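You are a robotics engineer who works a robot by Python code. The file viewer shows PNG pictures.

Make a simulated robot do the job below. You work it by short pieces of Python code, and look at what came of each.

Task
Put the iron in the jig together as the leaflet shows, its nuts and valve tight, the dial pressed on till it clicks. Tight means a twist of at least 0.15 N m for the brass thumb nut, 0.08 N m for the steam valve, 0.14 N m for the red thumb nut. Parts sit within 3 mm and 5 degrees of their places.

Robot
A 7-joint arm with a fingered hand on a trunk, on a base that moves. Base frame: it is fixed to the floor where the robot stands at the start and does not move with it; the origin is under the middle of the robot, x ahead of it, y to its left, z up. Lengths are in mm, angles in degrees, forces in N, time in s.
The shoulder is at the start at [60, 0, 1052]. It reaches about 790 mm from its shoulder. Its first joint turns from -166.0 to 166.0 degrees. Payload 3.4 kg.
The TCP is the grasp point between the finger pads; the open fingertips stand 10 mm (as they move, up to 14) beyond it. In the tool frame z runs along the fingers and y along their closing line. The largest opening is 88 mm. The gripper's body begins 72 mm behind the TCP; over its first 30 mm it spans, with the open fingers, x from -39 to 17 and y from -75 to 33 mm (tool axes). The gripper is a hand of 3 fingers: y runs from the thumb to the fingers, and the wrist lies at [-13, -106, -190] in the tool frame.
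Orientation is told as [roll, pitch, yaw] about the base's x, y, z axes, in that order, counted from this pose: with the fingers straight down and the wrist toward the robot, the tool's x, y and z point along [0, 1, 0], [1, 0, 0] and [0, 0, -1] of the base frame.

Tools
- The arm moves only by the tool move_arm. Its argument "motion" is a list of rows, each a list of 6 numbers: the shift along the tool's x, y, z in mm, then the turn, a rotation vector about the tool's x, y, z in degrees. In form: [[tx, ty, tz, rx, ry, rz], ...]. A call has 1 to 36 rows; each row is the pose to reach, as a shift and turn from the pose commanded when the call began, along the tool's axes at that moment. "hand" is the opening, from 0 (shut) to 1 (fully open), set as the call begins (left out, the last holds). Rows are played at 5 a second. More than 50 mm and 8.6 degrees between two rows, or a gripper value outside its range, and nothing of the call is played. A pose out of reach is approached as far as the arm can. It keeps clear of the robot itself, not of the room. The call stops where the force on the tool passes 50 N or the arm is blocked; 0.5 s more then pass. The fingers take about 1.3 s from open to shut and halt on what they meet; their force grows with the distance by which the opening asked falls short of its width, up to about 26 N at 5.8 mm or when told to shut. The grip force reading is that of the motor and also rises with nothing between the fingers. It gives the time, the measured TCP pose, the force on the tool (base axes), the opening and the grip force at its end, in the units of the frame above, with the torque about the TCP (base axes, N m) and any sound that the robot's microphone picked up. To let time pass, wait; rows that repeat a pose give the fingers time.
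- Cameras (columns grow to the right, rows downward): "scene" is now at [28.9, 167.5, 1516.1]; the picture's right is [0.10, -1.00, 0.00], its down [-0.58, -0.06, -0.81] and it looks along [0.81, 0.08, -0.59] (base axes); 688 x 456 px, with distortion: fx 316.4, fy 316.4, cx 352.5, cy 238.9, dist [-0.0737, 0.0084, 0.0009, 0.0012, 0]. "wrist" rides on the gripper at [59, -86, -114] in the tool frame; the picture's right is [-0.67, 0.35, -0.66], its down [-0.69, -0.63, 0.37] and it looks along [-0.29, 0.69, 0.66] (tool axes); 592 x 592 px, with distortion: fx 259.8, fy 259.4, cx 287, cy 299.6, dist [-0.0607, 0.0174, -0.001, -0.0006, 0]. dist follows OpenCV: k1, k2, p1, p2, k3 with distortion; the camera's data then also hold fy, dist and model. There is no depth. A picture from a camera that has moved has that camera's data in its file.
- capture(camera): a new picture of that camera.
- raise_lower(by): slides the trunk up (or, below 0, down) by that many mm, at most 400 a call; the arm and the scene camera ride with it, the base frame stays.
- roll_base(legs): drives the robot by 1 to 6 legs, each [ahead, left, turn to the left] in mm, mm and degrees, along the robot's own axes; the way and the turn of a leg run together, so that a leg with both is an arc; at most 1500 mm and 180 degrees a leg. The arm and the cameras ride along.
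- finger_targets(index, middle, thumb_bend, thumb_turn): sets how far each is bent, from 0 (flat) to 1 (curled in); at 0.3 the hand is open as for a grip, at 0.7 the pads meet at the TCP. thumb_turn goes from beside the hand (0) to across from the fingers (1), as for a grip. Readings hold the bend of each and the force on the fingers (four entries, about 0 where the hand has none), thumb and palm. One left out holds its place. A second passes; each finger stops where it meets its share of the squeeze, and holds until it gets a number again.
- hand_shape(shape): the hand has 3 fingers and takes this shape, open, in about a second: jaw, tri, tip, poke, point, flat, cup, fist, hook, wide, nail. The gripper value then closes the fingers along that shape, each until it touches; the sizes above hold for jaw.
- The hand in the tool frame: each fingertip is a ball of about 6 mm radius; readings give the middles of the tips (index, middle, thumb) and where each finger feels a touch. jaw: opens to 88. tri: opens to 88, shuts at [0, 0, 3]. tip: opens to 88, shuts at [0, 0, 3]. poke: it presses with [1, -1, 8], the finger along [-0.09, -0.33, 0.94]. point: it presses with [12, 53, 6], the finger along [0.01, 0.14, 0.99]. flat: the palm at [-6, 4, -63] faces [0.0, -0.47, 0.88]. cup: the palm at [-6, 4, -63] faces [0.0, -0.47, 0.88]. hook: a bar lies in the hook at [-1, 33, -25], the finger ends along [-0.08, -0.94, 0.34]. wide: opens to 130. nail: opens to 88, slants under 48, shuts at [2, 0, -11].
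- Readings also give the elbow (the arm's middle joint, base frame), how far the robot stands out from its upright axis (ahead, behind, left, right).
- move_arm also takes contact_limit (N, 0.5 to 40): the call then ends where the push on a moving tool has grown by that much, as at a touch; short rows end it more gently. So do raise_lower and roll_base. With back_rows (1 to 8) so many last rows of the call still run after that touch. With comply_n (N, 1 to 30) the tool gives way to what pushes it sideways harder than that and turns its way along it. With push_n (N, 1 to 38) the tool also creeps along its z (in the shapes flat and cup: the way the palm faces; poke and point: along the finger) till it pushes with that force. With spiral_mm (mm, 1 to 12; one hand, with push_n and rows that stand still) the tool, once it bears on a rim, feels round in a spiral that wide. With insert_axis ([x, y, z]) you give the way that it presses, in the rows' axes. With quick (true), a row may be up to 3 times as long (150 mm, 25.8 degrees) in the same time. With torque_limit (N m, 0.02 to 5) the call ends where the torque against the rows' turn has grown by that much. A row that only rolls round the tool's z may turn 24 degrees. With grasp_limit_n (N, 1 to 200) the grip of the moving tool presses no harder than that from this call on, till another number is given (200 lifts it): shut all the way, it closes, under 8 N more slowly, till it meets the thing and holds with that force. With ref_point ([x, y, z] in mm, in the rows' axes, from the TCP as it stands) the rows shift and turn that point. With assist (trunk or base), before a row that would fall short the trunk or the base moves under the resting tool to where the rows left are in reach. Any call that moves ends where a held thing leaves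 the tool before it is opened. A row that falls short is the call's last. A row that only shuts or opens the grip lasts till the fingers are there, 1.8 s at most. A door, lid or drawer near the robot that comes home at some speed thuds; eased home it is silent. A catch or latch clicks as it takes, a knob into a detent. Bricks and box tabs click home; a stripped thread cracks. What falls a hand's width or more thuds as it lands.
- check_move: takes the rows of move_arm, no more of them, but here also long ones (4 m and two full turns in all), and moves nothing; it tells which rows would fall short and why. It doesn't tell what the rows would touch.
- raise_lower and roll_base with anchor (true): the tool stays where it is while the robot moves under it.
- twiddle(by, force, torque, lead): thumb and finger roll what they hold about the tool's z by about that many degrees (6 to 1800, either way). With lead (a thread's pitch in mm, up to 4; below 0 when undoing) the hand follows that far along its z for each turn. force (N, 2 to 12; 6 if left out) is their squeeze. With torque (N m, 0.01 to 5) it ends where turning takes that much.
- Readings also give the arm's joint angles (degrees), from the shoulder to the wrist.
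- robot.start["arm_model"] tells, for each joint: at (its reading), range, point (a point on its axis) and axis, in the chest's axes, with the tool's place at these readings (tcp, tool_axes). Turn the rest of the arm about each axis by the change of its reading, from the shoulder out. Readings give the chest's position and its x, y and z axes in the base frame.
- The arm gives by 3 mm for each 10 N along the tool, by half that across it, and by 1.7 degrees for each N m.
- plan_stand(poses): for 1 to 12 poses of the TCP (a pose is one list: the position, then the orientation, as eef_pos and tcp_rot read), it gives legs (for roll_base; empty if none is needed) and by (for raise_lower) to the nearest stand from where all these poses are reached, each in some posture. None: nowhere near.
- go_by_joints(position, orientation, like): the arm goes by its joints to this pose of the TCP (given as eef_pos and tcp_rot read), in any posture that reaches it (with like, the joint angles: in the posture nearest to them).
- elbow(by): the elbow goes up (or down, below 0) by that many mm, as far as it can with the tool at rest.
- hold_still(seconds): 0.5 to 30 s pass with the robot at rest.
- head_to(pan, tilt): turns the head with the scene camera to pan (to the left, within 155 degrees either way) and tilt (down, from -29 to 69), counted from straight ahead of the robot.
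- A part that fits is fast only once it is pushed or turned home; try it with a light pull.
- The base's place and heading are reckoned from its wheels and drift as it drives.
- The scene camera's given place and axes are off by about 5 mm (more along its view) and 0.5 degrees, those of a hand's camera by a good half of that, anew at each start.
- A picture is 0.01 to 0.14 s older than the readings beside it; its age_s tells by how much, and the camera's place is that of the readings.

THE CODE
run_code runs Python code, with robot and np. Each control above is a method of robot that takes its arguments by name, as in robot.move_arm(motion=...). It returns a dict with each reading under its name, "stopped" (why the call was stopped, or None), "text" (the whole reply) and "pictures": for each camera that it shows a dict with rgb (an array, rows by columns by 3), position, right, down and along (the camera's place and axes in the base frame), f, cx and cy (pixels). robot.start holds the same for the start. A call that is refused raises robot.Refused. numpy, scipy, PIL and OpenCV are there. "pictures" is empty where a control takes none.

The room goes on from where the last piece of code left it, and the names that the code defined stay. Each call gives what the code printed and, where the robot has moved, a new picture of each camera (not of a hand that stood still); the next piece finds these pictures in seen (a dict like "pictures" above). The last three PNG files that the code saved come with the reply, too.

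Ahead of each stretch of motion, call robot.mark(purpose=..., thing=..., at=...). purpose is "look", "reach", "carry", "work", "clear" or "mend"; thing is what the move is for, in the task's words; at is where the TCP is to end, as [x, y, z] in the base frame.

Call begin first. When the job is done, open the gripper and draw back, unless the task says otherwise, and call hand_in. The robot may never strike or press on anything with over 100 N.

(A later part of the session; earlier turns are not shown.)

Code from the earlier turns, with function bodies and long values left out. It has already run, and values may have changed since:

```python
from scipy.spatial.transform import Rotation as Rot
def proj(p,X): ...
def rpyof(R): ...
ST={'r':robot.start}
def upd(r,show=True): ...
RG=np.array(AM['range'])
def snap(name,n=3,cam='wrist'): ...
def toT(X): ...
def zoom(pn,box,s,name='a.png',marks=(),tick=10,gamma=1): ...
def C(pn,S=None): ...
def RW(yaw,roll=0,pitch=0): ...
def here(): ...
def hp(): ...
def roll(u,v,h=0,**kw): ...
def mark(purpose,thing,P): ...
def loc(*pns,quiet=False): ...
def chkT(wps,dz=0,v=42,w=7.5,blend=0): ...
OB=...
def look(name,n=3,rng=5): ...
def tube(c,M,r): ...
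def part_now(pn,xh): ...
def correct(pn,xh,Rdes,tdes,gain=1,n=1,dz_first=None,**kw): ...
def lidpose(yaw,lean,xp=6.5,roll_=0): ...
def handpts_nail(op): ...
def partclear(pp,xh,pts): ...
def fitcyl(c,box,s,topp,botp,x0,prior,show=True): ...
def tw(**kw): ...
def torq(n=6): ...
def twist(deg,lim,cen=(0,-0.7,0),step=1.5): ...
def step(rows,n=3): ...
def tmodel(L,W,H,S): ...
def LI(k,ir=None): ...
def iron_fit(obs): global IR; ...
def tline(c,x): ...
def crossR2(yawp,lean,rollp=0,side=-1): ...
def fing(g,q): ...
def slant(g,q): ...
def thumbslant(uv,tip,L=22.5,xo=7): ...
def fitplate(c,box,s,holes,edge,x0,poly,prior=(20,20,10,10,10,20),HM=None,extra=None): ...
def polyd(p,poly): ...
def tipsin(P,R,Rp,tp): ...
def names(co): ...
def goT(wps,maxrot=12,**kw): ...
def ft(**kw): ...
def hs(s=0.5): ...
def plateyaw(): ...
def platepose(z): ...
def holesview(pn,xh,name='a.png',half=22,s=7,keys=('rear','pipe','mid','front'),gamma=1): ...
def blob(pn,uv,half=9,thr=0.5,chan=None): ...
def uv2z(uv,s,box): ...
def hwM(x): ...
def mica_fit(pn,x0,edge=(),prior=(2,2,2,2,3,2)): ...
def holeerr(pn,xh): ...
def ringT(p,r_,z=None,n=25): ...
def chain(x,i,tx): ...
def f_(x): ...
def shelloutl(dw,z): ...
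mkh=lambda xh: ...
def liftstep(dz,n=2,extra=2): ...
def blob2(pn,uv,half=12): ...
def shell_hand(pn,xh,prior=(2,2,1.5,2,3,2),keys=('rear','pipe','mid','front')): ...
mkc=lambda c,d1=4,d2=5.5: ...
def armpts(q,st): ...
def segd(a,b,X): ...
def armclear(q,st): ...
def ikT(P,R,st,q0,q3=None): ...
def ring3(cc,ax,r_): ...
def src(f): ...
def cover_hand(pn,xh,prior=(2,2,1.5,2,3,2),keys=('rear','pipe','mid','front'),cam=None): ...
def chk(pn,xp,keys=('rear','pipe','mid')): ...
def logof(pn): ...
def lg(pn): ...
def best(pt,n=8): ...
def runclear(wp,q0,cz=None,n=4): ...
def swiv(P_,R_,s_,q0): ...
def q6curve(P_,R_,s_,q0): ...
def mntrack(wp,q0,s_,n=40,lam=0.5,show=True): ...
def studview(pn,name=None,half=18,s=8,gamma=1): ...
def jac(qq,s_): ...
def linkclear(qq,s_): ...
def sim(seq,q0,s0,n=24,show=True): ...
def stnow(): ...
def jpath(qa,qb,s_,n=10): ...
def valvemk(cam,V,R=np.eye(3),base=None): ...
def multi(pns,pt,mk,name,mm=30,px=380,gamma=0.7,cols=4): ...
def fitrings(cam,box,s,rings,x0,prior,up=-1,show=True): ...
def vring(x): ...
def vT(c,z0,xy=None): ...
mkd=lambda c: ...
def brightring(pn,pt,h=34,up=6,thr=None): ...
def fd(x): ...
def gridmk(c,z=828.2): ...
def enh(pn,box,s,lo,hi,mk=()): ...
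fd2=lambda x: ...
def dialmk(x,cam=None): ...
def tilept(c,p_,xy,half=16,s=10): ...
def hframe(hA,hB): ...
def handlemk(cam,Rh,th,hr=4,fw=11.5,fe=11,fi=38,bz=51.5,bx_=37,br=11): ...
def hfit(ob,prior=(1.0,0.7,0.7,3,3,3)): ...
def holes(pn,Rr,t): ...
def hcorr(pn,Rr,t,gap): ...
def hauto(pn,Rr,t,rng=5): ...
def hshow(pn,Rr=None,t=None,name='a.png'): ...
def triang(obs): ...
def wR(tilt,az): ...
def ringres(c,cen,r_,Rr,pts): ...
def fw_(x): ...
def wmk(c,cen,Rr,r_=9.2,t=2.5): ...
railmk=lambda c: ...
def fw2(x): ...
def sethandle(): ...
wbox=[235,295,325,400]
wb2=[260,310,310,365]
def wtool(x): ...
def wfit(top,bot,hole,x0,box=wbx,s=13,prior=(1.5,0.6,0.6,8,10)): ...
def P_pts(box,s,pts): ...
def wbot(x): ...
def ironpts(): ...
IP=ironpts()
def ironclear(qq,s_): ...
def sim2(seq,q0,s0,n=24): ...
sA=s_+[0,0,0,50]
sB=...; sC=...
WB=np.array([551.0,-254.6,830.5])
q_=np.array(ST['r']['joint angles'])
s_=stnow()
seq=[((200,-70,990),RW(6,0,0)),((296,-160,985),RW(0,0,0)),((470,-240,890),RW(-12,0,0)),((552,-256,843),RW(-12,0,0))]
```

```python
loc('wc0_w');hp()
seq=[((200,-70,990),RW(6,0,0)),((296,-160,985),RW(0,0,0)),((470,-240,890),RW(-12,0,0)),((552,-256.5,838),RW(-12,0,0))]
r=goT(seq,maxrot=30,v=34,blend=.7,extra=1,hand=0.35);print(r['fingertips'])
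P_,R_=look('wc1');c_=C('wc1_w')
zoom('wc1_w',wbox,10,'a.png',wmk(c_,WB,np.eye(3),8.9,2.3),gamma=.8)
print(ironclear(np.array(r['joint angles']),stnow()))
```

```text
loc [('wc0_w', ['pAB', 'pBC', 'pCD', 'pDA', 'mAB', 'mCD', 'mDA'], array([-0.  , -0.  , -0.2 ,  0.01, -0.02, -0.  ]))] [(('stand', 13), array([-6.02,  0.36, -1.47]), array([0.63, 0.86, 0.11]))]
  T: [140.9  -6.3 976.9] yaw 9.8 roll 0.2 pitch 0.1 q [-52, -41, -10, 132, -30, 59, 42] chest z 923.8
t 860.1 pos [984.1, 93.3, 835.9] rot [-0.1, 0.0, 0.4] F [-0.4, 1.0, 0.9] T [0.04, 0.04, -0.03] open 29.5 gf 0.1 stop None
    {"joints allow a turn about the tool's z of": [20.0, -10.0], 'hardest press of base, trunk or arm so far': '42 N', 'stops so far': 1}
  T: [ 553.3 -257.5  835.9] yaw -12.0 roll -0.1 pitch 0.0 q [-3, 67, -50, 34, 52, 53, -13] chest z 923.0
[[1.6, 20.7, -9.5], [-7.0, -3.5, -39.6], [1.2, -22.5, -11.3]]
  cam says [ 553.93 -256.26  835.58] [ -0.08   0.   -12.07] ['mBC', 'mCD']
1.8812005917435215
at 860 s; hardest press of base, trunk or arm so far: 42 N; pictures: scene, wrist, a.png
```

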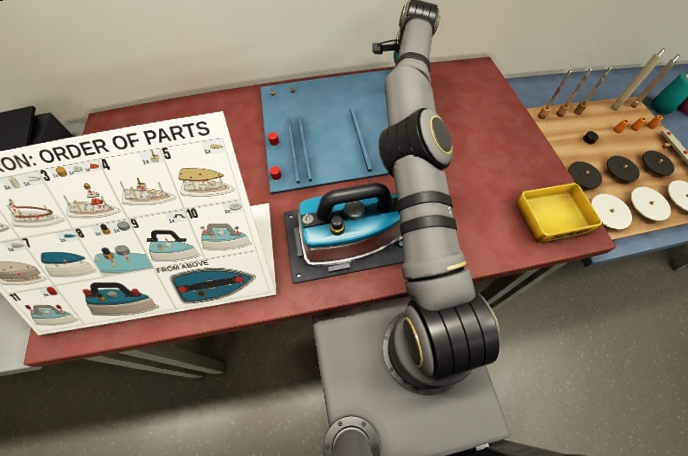

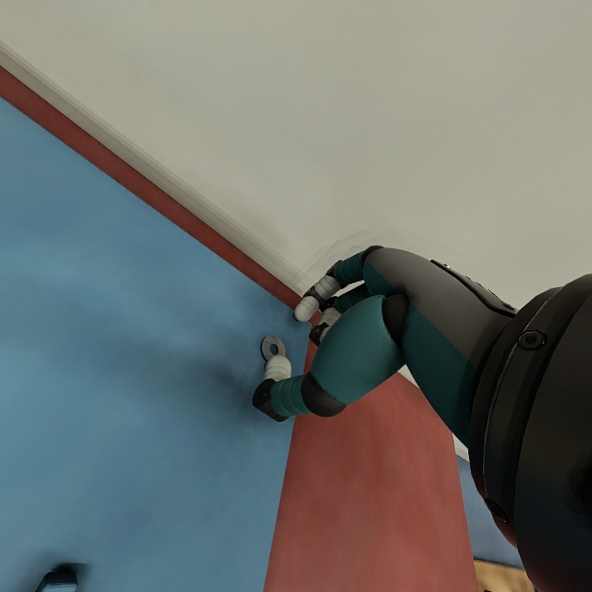

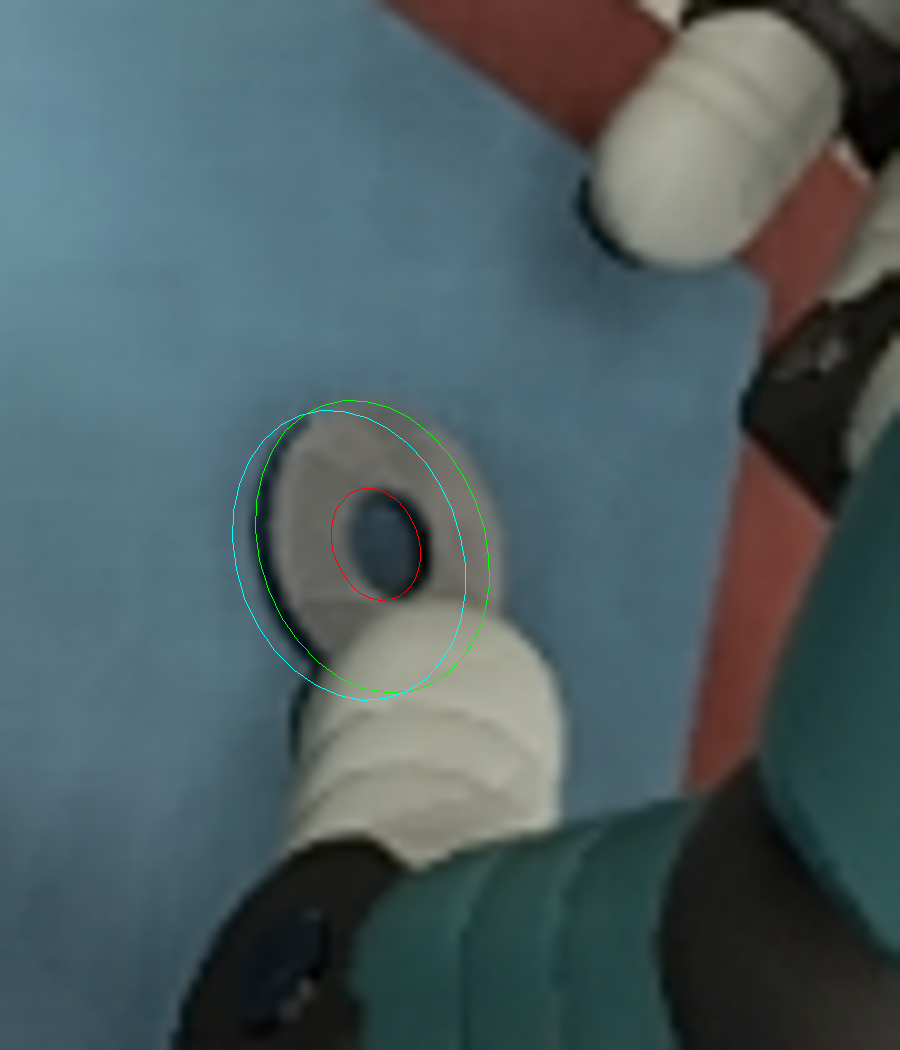

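```python
qq=np.array(ST['r']['joint angles']);s_=stnow();p=armpts(qq,s_)[2];print(p.round(),ST['r']['elbow'],toT(np.array(ST['r']['elbow'])))
X=IP[:,:3]
for nm,(a,b,r_) in dict(fore=(p[5],p[4],40),fore2=(p[4],p[3],50),elbow=(p[3],p[3]+1e-3,68),upper=(p[1],p[3],55)).items():
    d=segd(a,b,X)-IP[:,3]-r_;i=np.argmin(d);print(nm,d[i].round(1),IP[i].round())
sim2([((553,-256,823),RW(-12,0,0)),((553,-256,850),None),((430,-235,925),RW(-8,0,0)),((250,-190,990),RW(0,0,0)),((128,-138,992),RW(5,0,0))],qq,s_)
snap('wc1',2,'scene');cs_=C('wc1_s')
rs,fs=LI('rs:stud').copy(),LI('fs:stud').copy();rs[2]=fs[2]=901;Rh_,th_=hframe(fs,rs)
zoom('wc1_s',[280,80,500,320],5,'a.png',handlemk(cs_,Rh_,th_,fw=11.6,fe=11.2,hr=3.75,bz=49)+[(proj(cs_,p[1:6]),(255,0,255),'l')])
```

```text
[[-102. -134.  770.]
 [-102. -134.  923.]
 [ -30. -130.  954.]
 [ 147. -148. 1004.]
 [ 249. -164. 1028.]
 [ 444. -245. 1026.]
 [ 485. -254.  970.]] [569.1, 108.3, 1004.7] [ 157.57 -146.34 1004.7 ]
fore 110.9 [126. -91. 950.  12.]
fore2 19.9 [126. -91. 950.  12.]
elbow 1.9 [126. -91. 950.  12.]
upper 4.2 [126. -91. 950.  12.]
[ 553. -256.  823.] yaw -12 [-163. -133.    0.  923.] q [ -2  69 -49  33  53  52 -13] elbow [ 150. -151.  996.] leaf,table,iron [185.  69.  -0.] lim 31 err 0.0
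[ 553. -256.  850.] yaw -12 [-163. -133.    0.  923.] q [  1  69 -50  25  52  57 -10] elbow [ 149. -164.  996.] leaf,table,iron [189.  68.   1.] lim 23 err 0.0
[ 430. -235.  925.] yaw -8 [-163. -133.    0.  923.] q [-27  32 -57  82  45  47 -31] elbow [  46.  -89. 1135.] leaf,table,iron [153.  74.  11.] lim 30 err 0.0
[ 250. -190.  990.] yaw 0 [-163. -133.    0.  923.] q [-43 -31 -42 116 -25  51   8] elbow [-167. -227. 1160.] leaf,table,iron [195.  79. 119.] lim 31 err 0.0
[ 128. -138.  992.] yaw 5 [-163. -133.    0.  923.] q [-33 -56 -19 134 -26  64  16] elbow [-262. -253. 1094.] leaf,table,iron [199.  79. 130.] lim 13 err 0.0
at 860 s; hardest press of base, trunk or arm so far: 42 N; pictures: a.png
```

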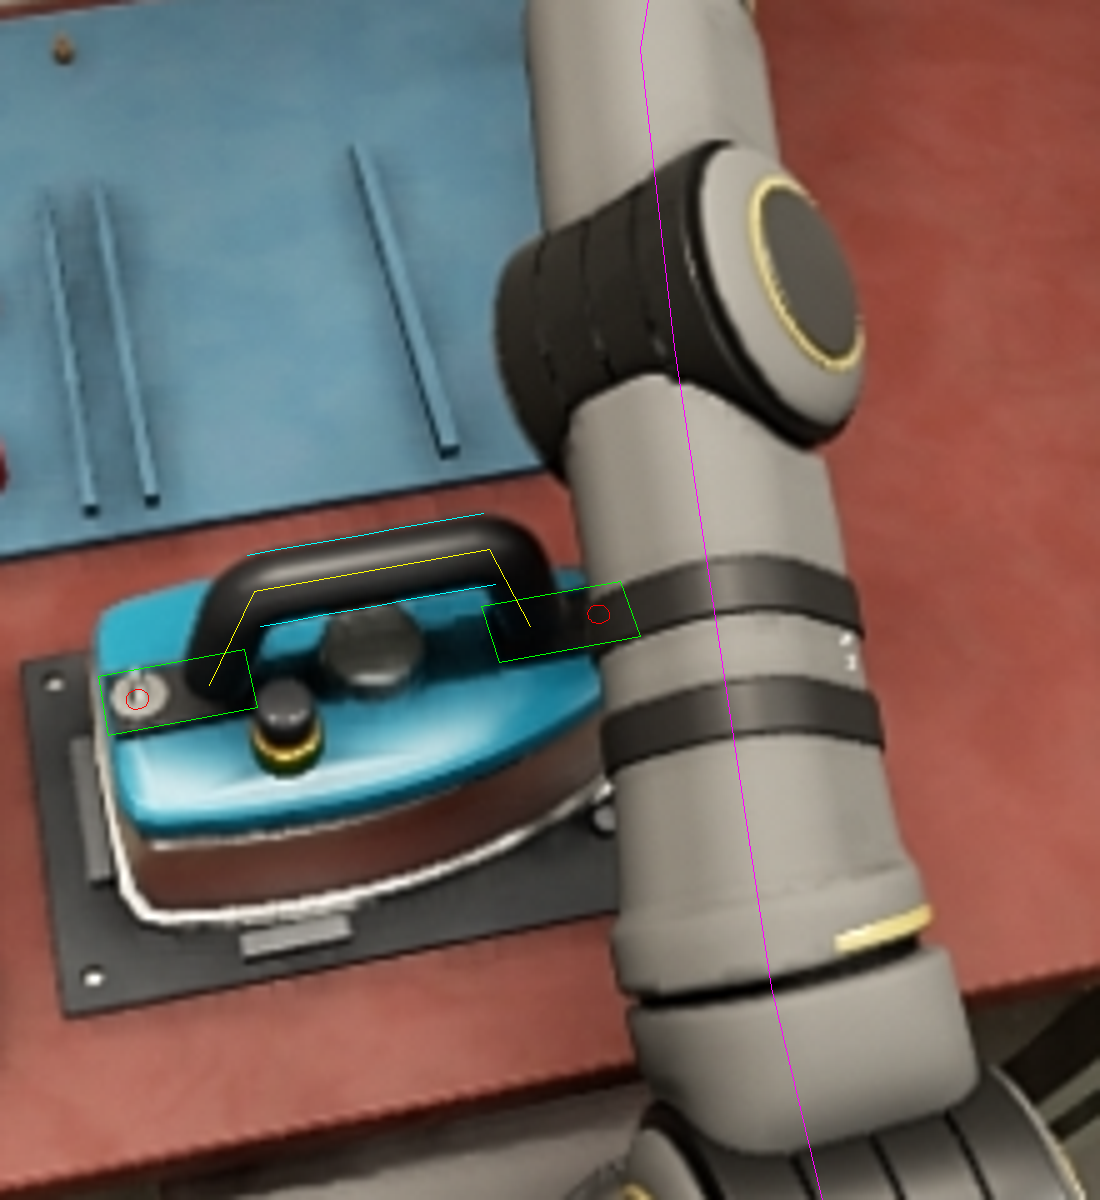

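```python
r=upd(robot.elbow(by=25));hp();print(toT(np.array(r['elbow'])),ironclear(np.array(r['joint angles']),stnow()))
P_,R_=look('wc2');c_=C('wc2_w')
zoom('wc2_w',wbox,10,'a.png',wmk(c_,WB+[0.3,-1.0,0],np.eye(3),8.9,2.3),gamma=.8)
```

```text
t 861.3 pos [984.1, 93.5, 836.0] rot [-0.2, 0.0, 0.4] F [0.1, -0.2, 0.9] T [0.02, 0.01, 0.01] open 29.5 gf 0.1 stop None
    {'hardest press of base, trunk or arm so far': '42 N', 'stops so far': 1}
  T: [ 553.3 -257.3  836. ] yaw -12.0 roll -0.2 pitch 0.0 q [3, 63, -28, 34, 29, 49, -8] chest z 923.5
[ 154.74 -158.42 1015.4 ] 18.361376499940903
  cam says [ 553.97 -256.07  835.58] [ -0.15   0.   -12.07] ['mBC', 'mCD']
at 861 s; hardest press of base, trunk or arm so far: 42 N; pictures: scene, wrist, a.png
```

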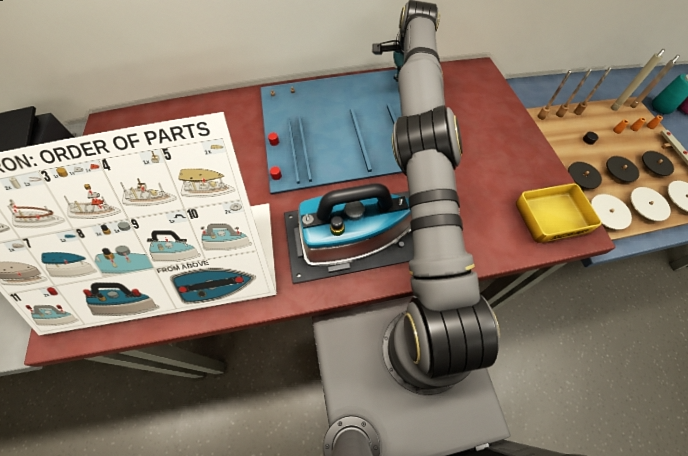

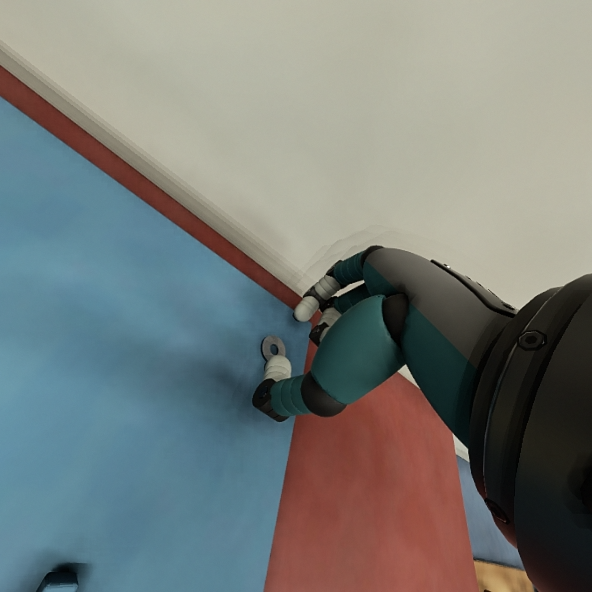

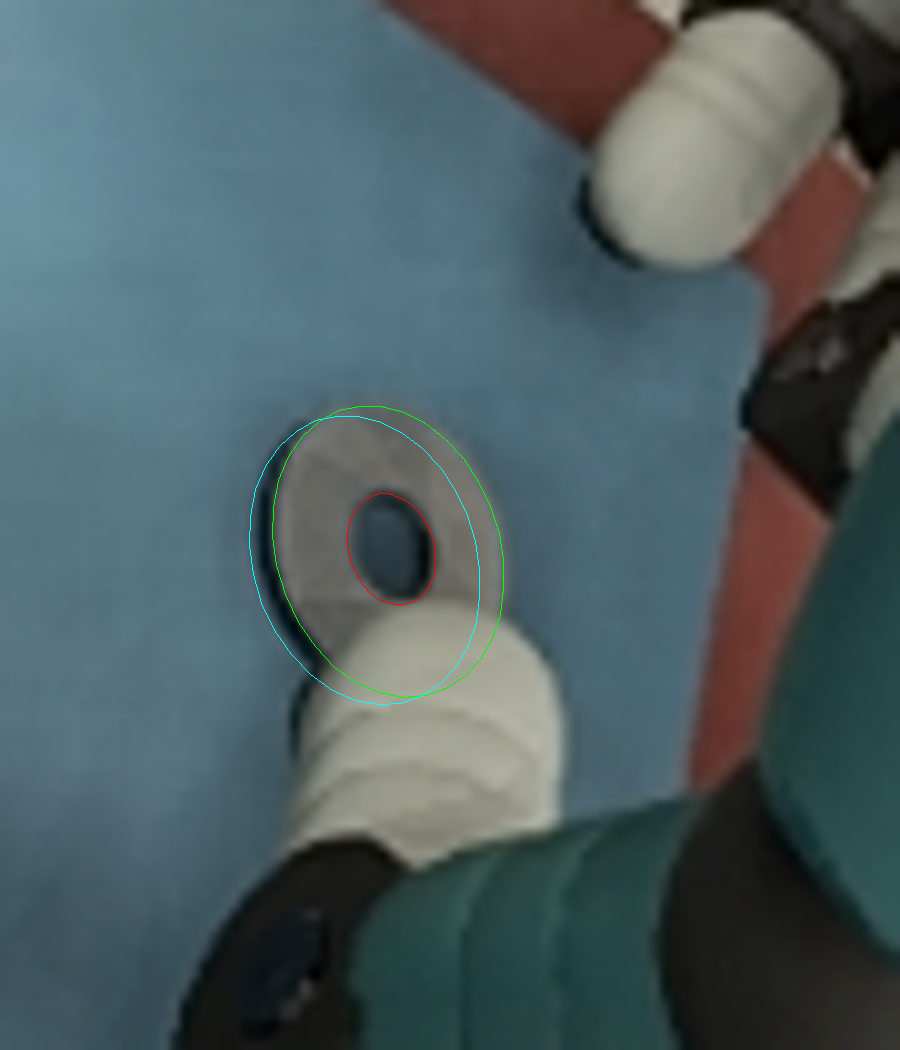

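```python
WB=np.array([551.5,-255.4,830.5]);mark('reach','washer',(553,-257,826))
w_=R_.T@(WB-P_);dx,dy=w_[0]-1.6,w_[1]+2.0;print(w_)
r=upd(robot.move_arm(motion=[[dx*.7,dy*.7,3,0,0,0],[dx,dy,7,0,0,0],[dx,dy,9,0,0,0],[dx,dy,9,0,0,0]]));hp()
P_,R_=look('wc3');c_=C('wc3_w');print('washer in tool',R_.T@(WB-P_),ironclear(np.array(r['joint angles']),stnow()))
zoom('wc3_w',wbox,10,'a.png',wmk(c_,WB,np.eye(3),8.9,2.3),gamma=.8)
```

```text
[ 0.15 -2.55  5.08]
t 862.5 pos [983.1, 93.5, 828.6] rot [-0.1, 0.0, 0.4] F [-0.2, -0.2, 0.3] T [0.01, -0.02, -0.04] open 29.5 gf 0.1 stop None
    {"joints allow a turn about the tool's z of": [30.0, -20.0], 'hardest press of base, trunk or arm so far': '42 N', 'stops so far': 1}
  T: [ 552.4 -257.1  828.6] yaw -12.0 roll -0.1 pitch 0.0 q [3, 62, -27, 38, 29, 47, -9] chest z 923.5
  cam says [ 552.03 -256.72  828.33] [ -0.13  -0.01 -12.06] ['mBC', 'mCD']
washer in tool [ 1.18 -0.8  -2.17] 19.042384408759858
at 862 s; hardest press of base, trunk or arm so far: 42 N; pictures: scene, wrist, a.png
```

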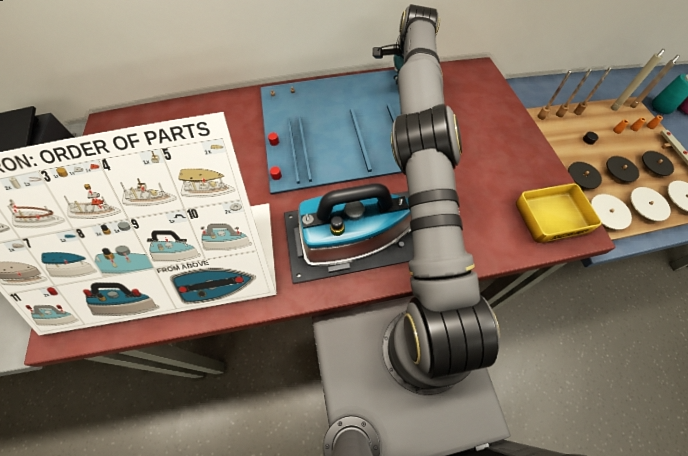

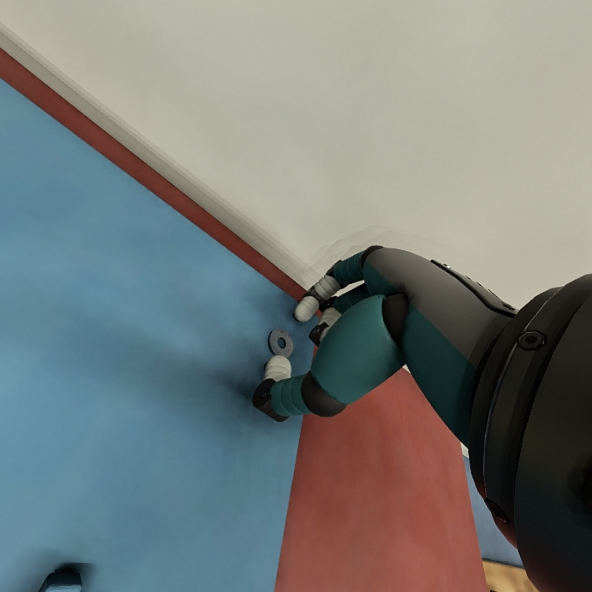

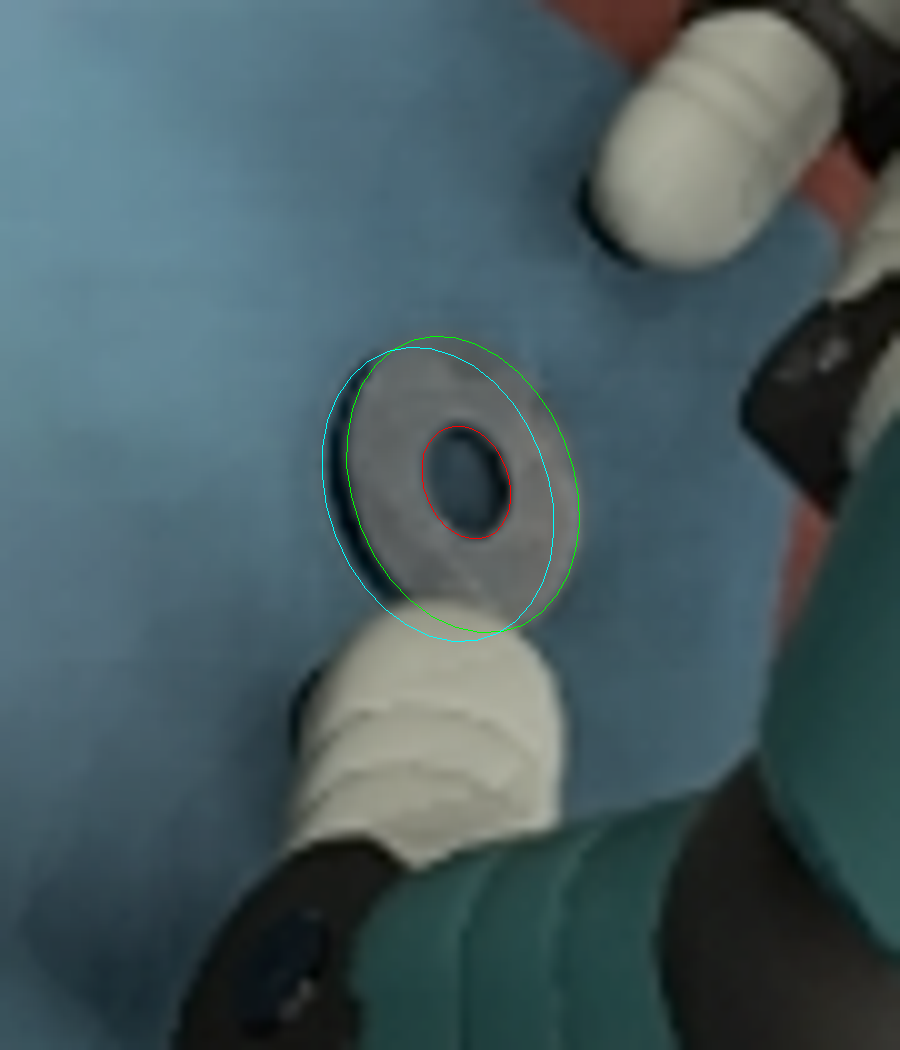

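```python
r=upd(robot.move_arm(motion=[[-0.4,0.8,2.2,0,0,0]]*5,push_n=3));hp();print(r['fingertips'],r['finger forces'],r.get('touch'))
assert r['finger forces'][0]+r['finger forces'][4]>1.5
r=upd(robot.move_arm(motion=[[0]*6]*3,hand=0,grasp_limit_n=6,push_n=3));hp();print(r['fingertips'],r['finger forces'],r.get('touch'))
r=hs(0.5);print(r.get('touch'))
P_,R_=look('wc4');c_=C('wc4_w');print('washer in tool',R_.T@(WB-P_))
zoom('wc4_w',wbox,10,'a.png',wmk(c_,WB,np.eye(3),8.9,2.3),gamma=.8)
```

```text
t 864.0 pos [984.5, 91.3, 823.0] rot [-0.2, -0.3, 0.5] F [0.5, -0.3, 2.6] T [0.0, -0.05, -0.01] open 31.7 gf 0.1 stop None
    {'mean force': [0.09, -0.11, 2.14], 'touch': [[4.4, 17.7, -5.2], None, None], "joints allow a turn about the tool's z of": [30.0, -20.0], 'hardest press of base, trunk or arm so far': '42 N', 'stops so far': 1}
  T: [ 553.3 -259.6  823. ] yaw -11.9 roll -0.2 pitch -0.3 q [3, 63, -27, 37, 29, 47, -9] chest z 923.5
[[0.7, 21.3, -11.7], [-7.0, -3.5, -39.6], [0.5, -21.7, -11.5]] [2.7, 0.0, 0.1, 0.0, 0.0, 0.0] [[4.4, 17.7, -5.2], None, None]
t 865.8 pos [984.3, 91.3, 823.1] rot [-0.2, -0.2, 0.5] F [-0.1, 0.2, 3.7] T [0.03, 0.02, 0.01] open 12.9 gf 6.4 stop None
    {'mean force': [0.91, -0.42, 3.24], 'touch': [[1.8, 7.2, -5.1], None, [3.5, -11.9, -6.9]], "joints allow a turn about the tool's z of": [30.0, -20.0], 'hardest press of base, trunk or arm so far': '42 N', 'stops so far': 1}
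  T: [ 553.1 -259.5  823.1] yaw -11.9 roll -0.2 pitch -0.2 q [3, 63, -27, 37, 29, 47, -9] chest z 923.5
[[2.9, 11.3, -10.6], [-6.5, -3.1, -43.9], [1.9, -15.0, -11.8]] [7.8, 0.1, 0.0, 0.0, 5.7, 0.0] [[1.8, 7.2, -5.1], None, [3.5, -11.9, -6.9]]
t 866.3 pos [984.3, 91.3, 823.1] rot [-0.2, -0.2, 0.5] F [1.0, 0.0, 2.9] T [0.01, 0.01, 0.02] open 12.8 gf 5.8 stop None
    {'mean force': [0.76, -0.14, 2.97], 'touch': [[2.2, 6.9, -5.0], None, [3.1, -12.1, -5.9]], 'hardest press of base, trunk or arm so far': '42 N', 'stops so far': 1}
   [[2.9, 11.3, -10.6], [-6.3, -3.1, -47.1], [1.9, -15.0, -11.8]] [0.73, 0.99, 0.5, 1.0] [7.7, 0.0, 0.0, 0.0, 5.7, 0.1]
[[2.2, 6.9, -5.0], None, [3.1, -12.1, -5.9]]
  cam says [ 553.36 -257.62  823.26] [ -0.11  -0.18 -12.03] ['mBC', 'mCD']
washer in tool [ 1.77 -2.26 -7.25]
at 866 s; hardest press of base, trunk or arm so far: 42 N; pictures: scene, wrist, a.png
```

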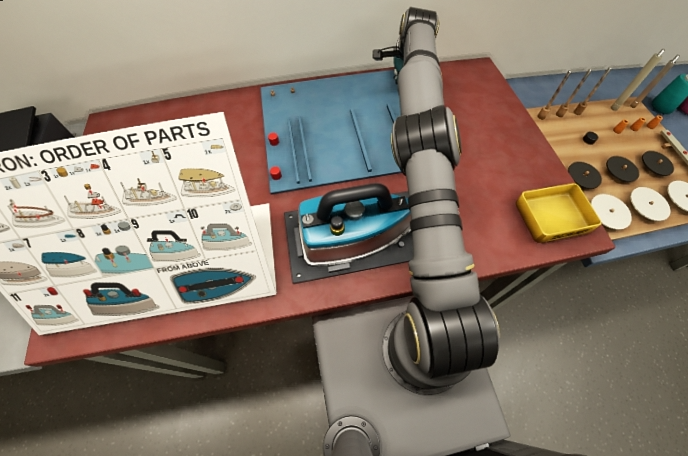

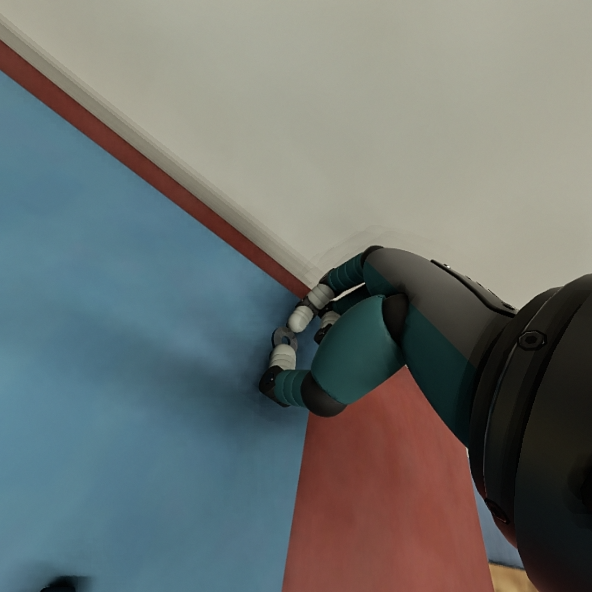

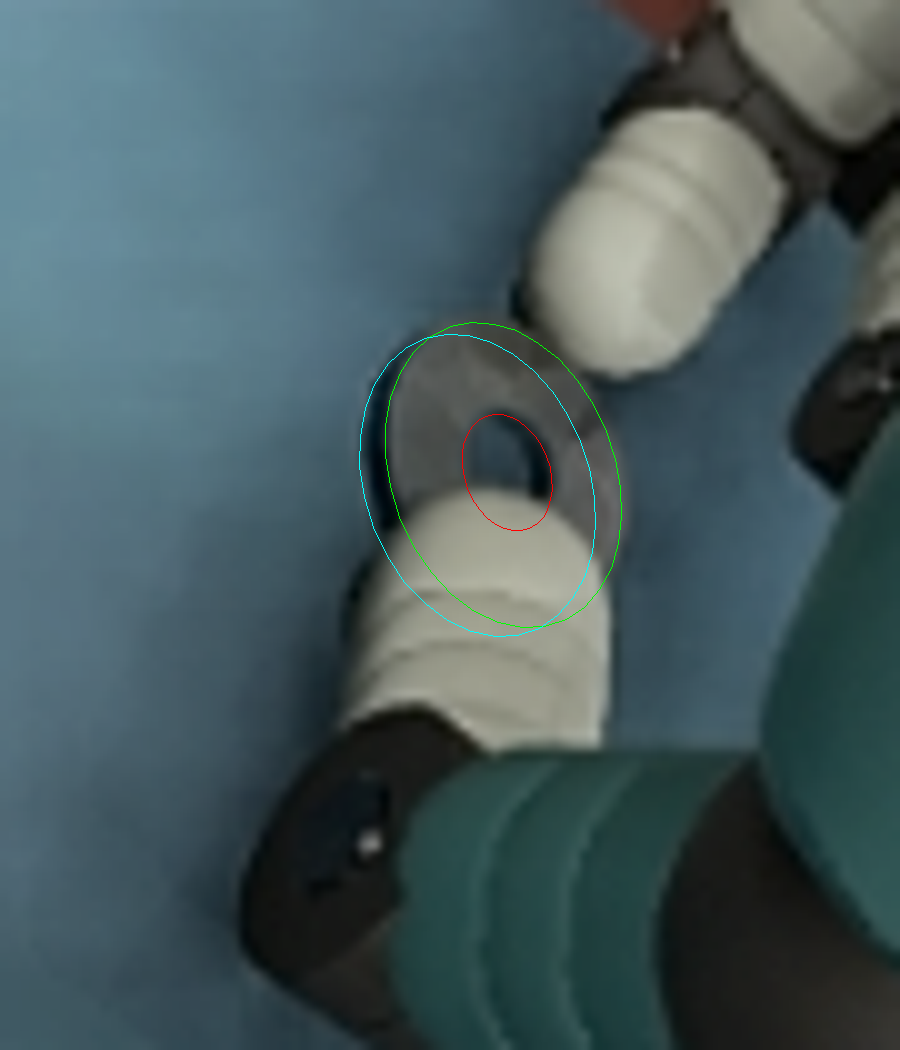

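```python
mark('carry','washer',(128,-135,905))
r=upd(robot.move_arm(motion=[[0,0,-4,0,0,0],[0,-2,-11,0,0,0],[0,-8,-18,0,0,0],[0,-12,-22,0,0,0]]));hp();print(r['fingertips'],r['finger forces'],r.get('touch'))
P_,R_=look('wc5')
zoom('wc5_w',wb2,20,'a.png',wtool([1.8,-2.2,-7,0,0]),gamma=.7)
q_=np.array(ST['r']['joint angles']);s_=stnow();sC=s_-[0,0,0,65]
seq=[((430,-240,915),RW(-8,0,0)),((250,-205,985),RW(0,0,0)),((128,-140,990),RW(3,0,0)),(None,None,sC),((128,-135,900),None)]
qq=sim2(seq,q_,s_)
```

```text
t 867.7 pos [971.9, 92.3, 844.5] rot [-0.1, 0.0, 0.4] F [-0.3, 0.4, 0.1] T [-0.02, 0.0, -0.01] open 10.9 gf 3.5 stop None
    {'touch': [[1.1, 6.0, -4.2], None, [1.2, -11.5, -5.0]], "joints allow a turn about the tool's z of": [40.0, -20.0], 'hardest press of base, trunk or arm so far': '42 N', 'stops so far': 1}
  T: [ 541.2 -255.9  844.5] yaw -12.0 roll -0.1 pitch 0.0 q [1, 56, -27, 44, 28, 46, -10] chest z 923.5
[[2.8, 10.0, -10.6], [-6.9, -2.6, -45.7], [1.6, -14.2, -10.7]] [2.7, 0.0, 0.0, 0.0, 2.8, 0.1] [[1.1, 6.0, -4.2], None, [1.2, -11.5, -5.0]]
  cam says [ 540.84 -254.45  844.54] [ -0.11   0.   -12.05] ['mBC', 'mCD']
[ 430. -240.  915.] yaw -8 [-163. -133.    0.  924.] q [ -8  24 -28  83  24  40 -20] elbow [  33. -132. 1149.] leaf,table,iron [188.  79.  45.] lim 45 err 0.0
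[ 250. -205.  985.] yaw 0 [-163. -133.    0.  924.] q [-13 -22 -25 116  -1  47 -13] elbow [-163. -162. 1177.] leaf,table,iron [221.  79. 125.] lim 31 err 0.0
[ 128. -140.  990.] yaw 3 [-163. -133.    0.  924.] q [ -7 -51  -8 135  -6  59  -2] elbow [-282. -162. 1113.] leaf,table,iron [203.  79. 130.] lim 12 err 0.0
[ 128. -140.  925.] yaw 3 [-163. -133.    0.  858.] q [ -7 -51  -8 135  -6  59  -2] elbow [-282. -162. 1048.] leaf,table,iron [187.  42. 127.] lim 12 err 0.0
[ 128. -135.  900.] yaw 3 [-163. -133.    0.  858.] q [ -7 -53  -8 140  -6  55  -1] elbow [-286. -161. 1044.] leaf,table,iron [177.  42. 118.] lim 7 err 0.0
at 868 s; hardest press of base, trunk or arm so far: 42 N; pictures: scene, wrist, a.png
```

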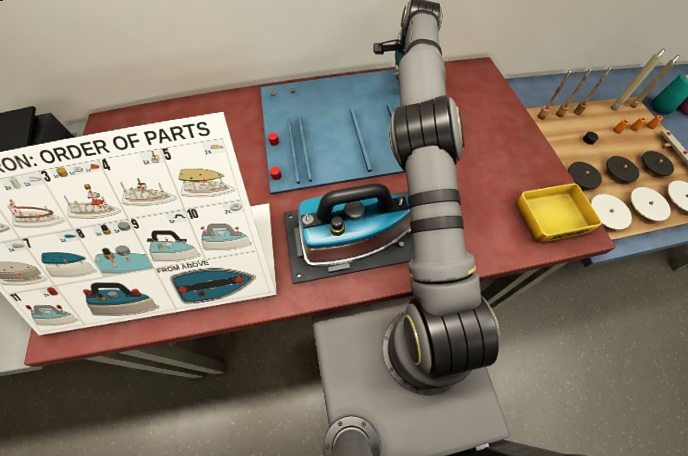

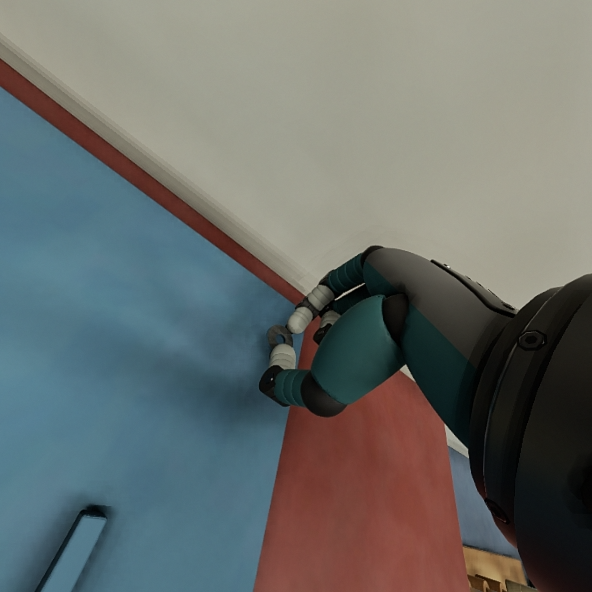

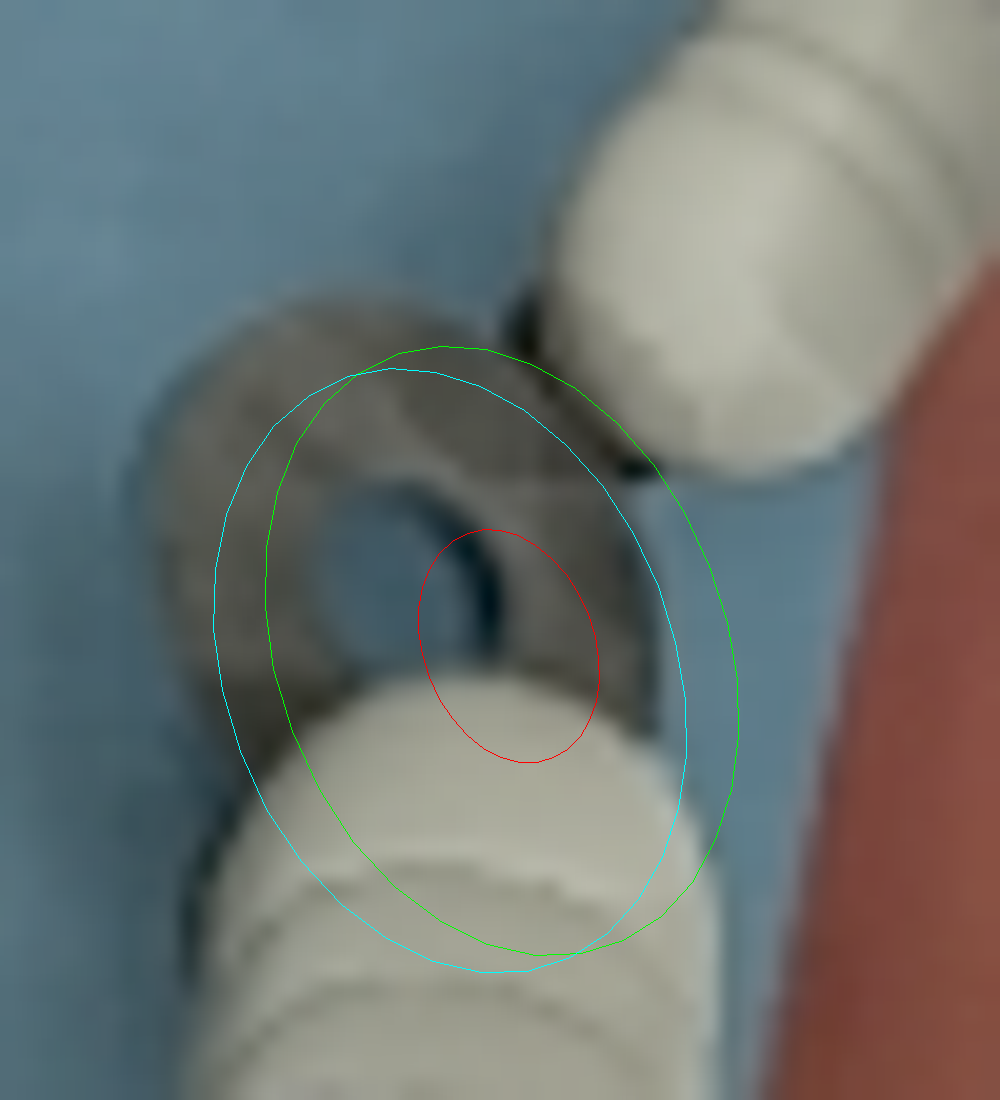

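```python
xw6=wfit([(350,287),(260,320),(190,390),(160,480),(170,590),(210,690),(450,320),(530,385),(625,510),(655,620),(655,720)],[(135,470),(150,590)],[(400,480),(340,500),(315,570),(330,640),(460,515),(500,590),(500,650)],[4,-2,-6,0,-5],box=wb2,s=20)
r=hs(0.6);print(r.get('touch'),r['grasp_force'])
P_,R_=look('wc6')
zoom('wc6_w',wb2,20,'a.png',wtool(xw6),gamma=.7)
```

```text
washer [ 4.67 -2.07 -5.8   2.03 -3.1 ] rms 0.47 sd [0.24 0.4  0.48 1.4  1.31]
t 868.3 pos [971.8, 92.3, 844.5] rot [-0.1, 0.0, 0.4] F [-0.1, -0.1, 0.4] T [0.01, -0.01, 0.0] open 10.9 gf 2.7 stop None
    {'mean force': [-0.18, 0.08, -0.05], 'touch': [[2.3, 5.6, -6.7], None, [0.6, -11.2, -5.0]], 'hardest press of base, trunk or arm so far': '42 N', 'stops so far': 1}
   [[2.8, 10.0, -10.6], [-7.0, -3.0, -44.9], [2.0, -14.0, -11.0]] [0.74, 0.97, 0.5, 1.0] [2.6, 0.0, 0.0, 0.0, 2.7, 0.1]
[[2.3, 5.6, -6.7], None, [0.6, -11.2, -5.0]] 2.7
  cam says [ 540.78 -254.47  844.5 ] [ -0.11   0.02 -12.04] ['mBC', 'mCD']
at 868 s; hardest press of base, trunk or arm so far: 42 N; pictures: scene, wrist, a.png
```

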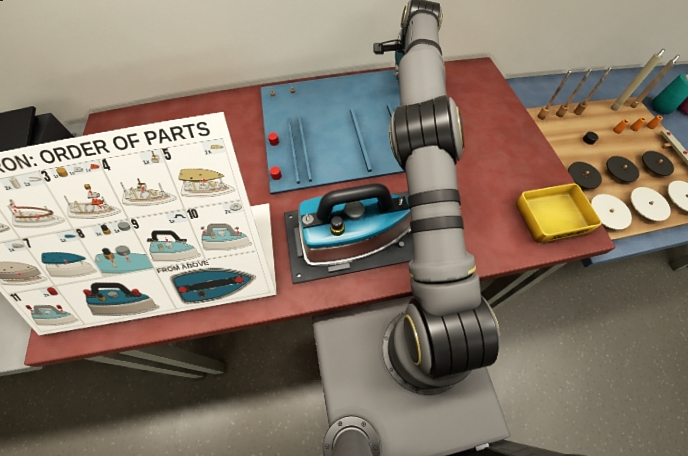

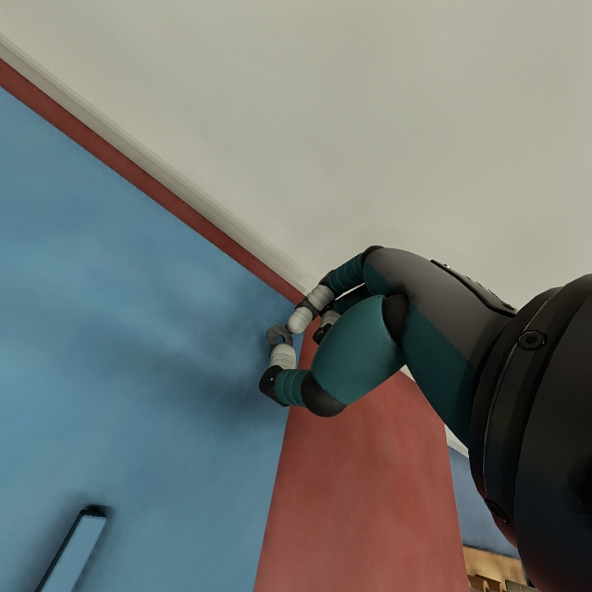

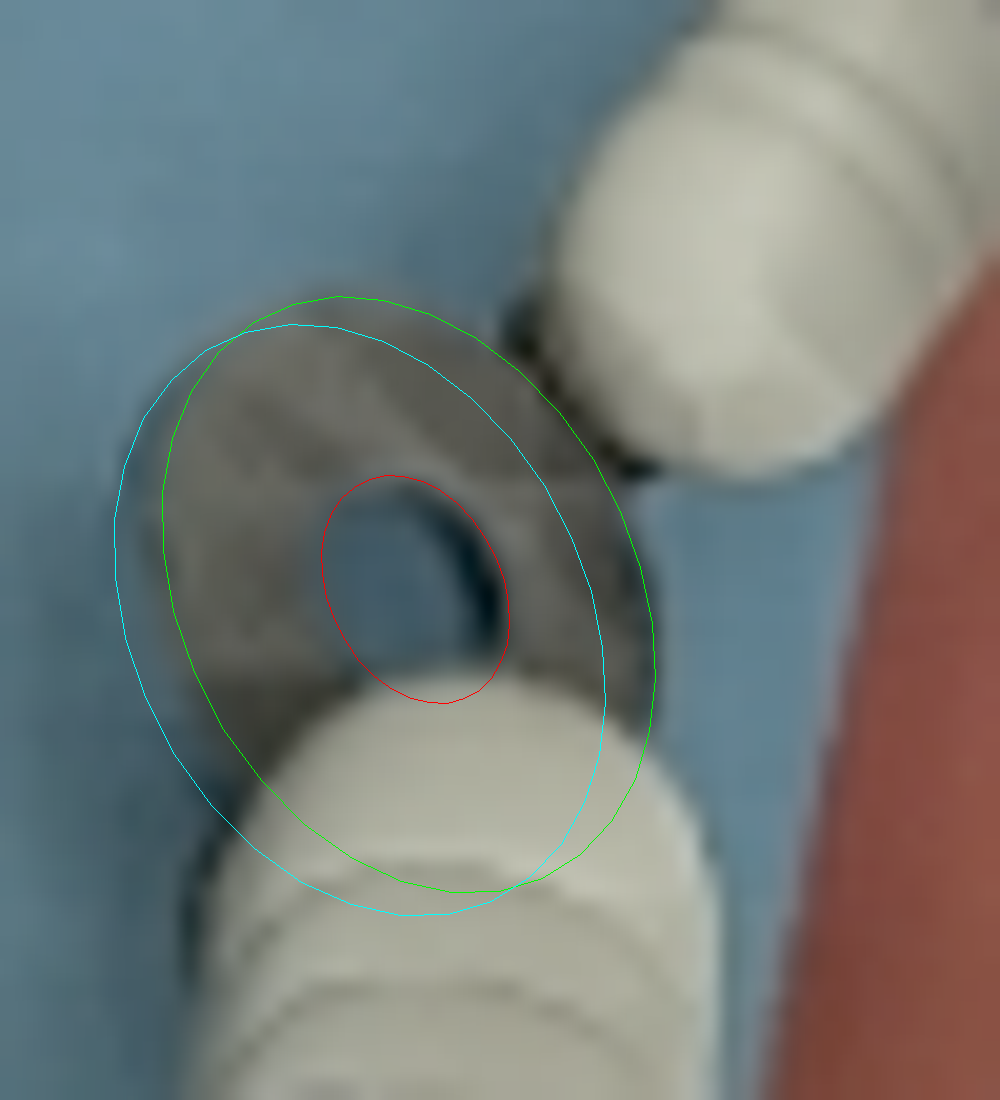

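```python
q_=np.array(ST['r']['joint angles']);s_=stnow();sC=s_-[0,0,0,68]
seq=[((470,-240,868),RW(-9,0,0)),((330,-200,895),RW(-3,0,0)),((330,-200,895),None,sC),((200,-160,925),RW(0,0,0)),((145,-142,926),RW(2,0,0)),((129,-138,918),RW(2,0,0)),((129,-138,898),None)]
qq=sim2(seq,q_,s_)
r=goT(seq[:2],v=22,blend=.7,extra=1);print(r['stopped'],r['finger forces'],r.get('touch'))
P_,R_=look('wc7');zoom('wc7_w',wb2,20,'a.png',wtool(xw6),gamma=.7)
```

```text
[ 470. -240.  868.] yaw -9 [-163. -133.    0.  924.] q [ -5  35 -26  75  28  37 -20] elbow [  75. -133. 1118.] leaf,table,iron [186.  78.  39.] lim 44 err 0.0
[ 330. -200.  895.] yaw -3 [-163. -133.    0.  924.] q [-15   1 -28 114  13  29 -19] elbow [ -65. -141. 1184.] leaf,table,iron [205.  79. 103.] lim 33 err 0.0
[ 330. -200.  895.] yaw -3 [-163. -133.    0.  856.] q [-16  -3 -28 105   6  41 -13] elbow [ -81. -144. 1117.] leaf,table,iron [220.  41. 124.] lim 33 err 0.0
[ 200. -160.  925.] yaw 0 [-163. -133.    0.  856.] q [-12 -34 -15 125  -8  51   0] elbow [-217. -167. 1089.] leaf,table,iron [178.  41. 114.] lim 22 err 0.0
[ 145. -142.  926.] yaw 2 [-163. -133.    0.  856.] q [-11 -48 -10 132  -8  58   2] elbow [-267. -171. 1057.] leaf,table,iron [178.  41. 121.] lim 15 err 0.0
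[ 129. -138.  918.] yaw 2 [-163. -133.    0.  856.] q [-10 -52  -9 136  -8  59   2] elbow [-282. -171. 1043.] leaf,table,iron [181.  41. 130.] lim 11 err 0.0
[ 129. -138.  898.] yaw 2 [-163. -133.    0.  856.] q [-10 -53  -9 140  -9  56   2] elbow [-285. -171. 1040.] leaf,table,iron [177.  41. 116.] lim 7 err 0.0
t 872.1 pos [754.7, 103.0, 893.7] rot [0.0, 0.2, 9.5] F [-0.7, 0.0, 0.3] T [0.04, 0.01, 0.0] open 10.3 gf 2.5 stop None
    {'touch': [[1.8, 6.2, -4.9], None, [1.3, -11.2, -5.1]], "joints allow a turn about the tool's z of": [0.0, -130.0], 'hardest press of base, trunk or arm so far': '42 N', 'stops so far': 1}
  T: [ 331.3 -198.9  893.7] yaw -2.9 roll 0.0 pitch 0.2 q [-14, 0, -27, 115, 12, 29, -18] chest z 924.7
None [2.5, 0.0, 0.0, 0.0, 2.5, 0.0] [[1.8, 6.2, -4.9], None, [1.3, -11.2, -5.1]]
  cam says [ 330.06 -198.78  894.25] [ 0.04  0.24 -2.98] ['mAB', 'mCD', 'mDA']
at 872 s; hardest press of base, trunk or arm so far: 42 N; pictures: scene, wrist, a.png
```

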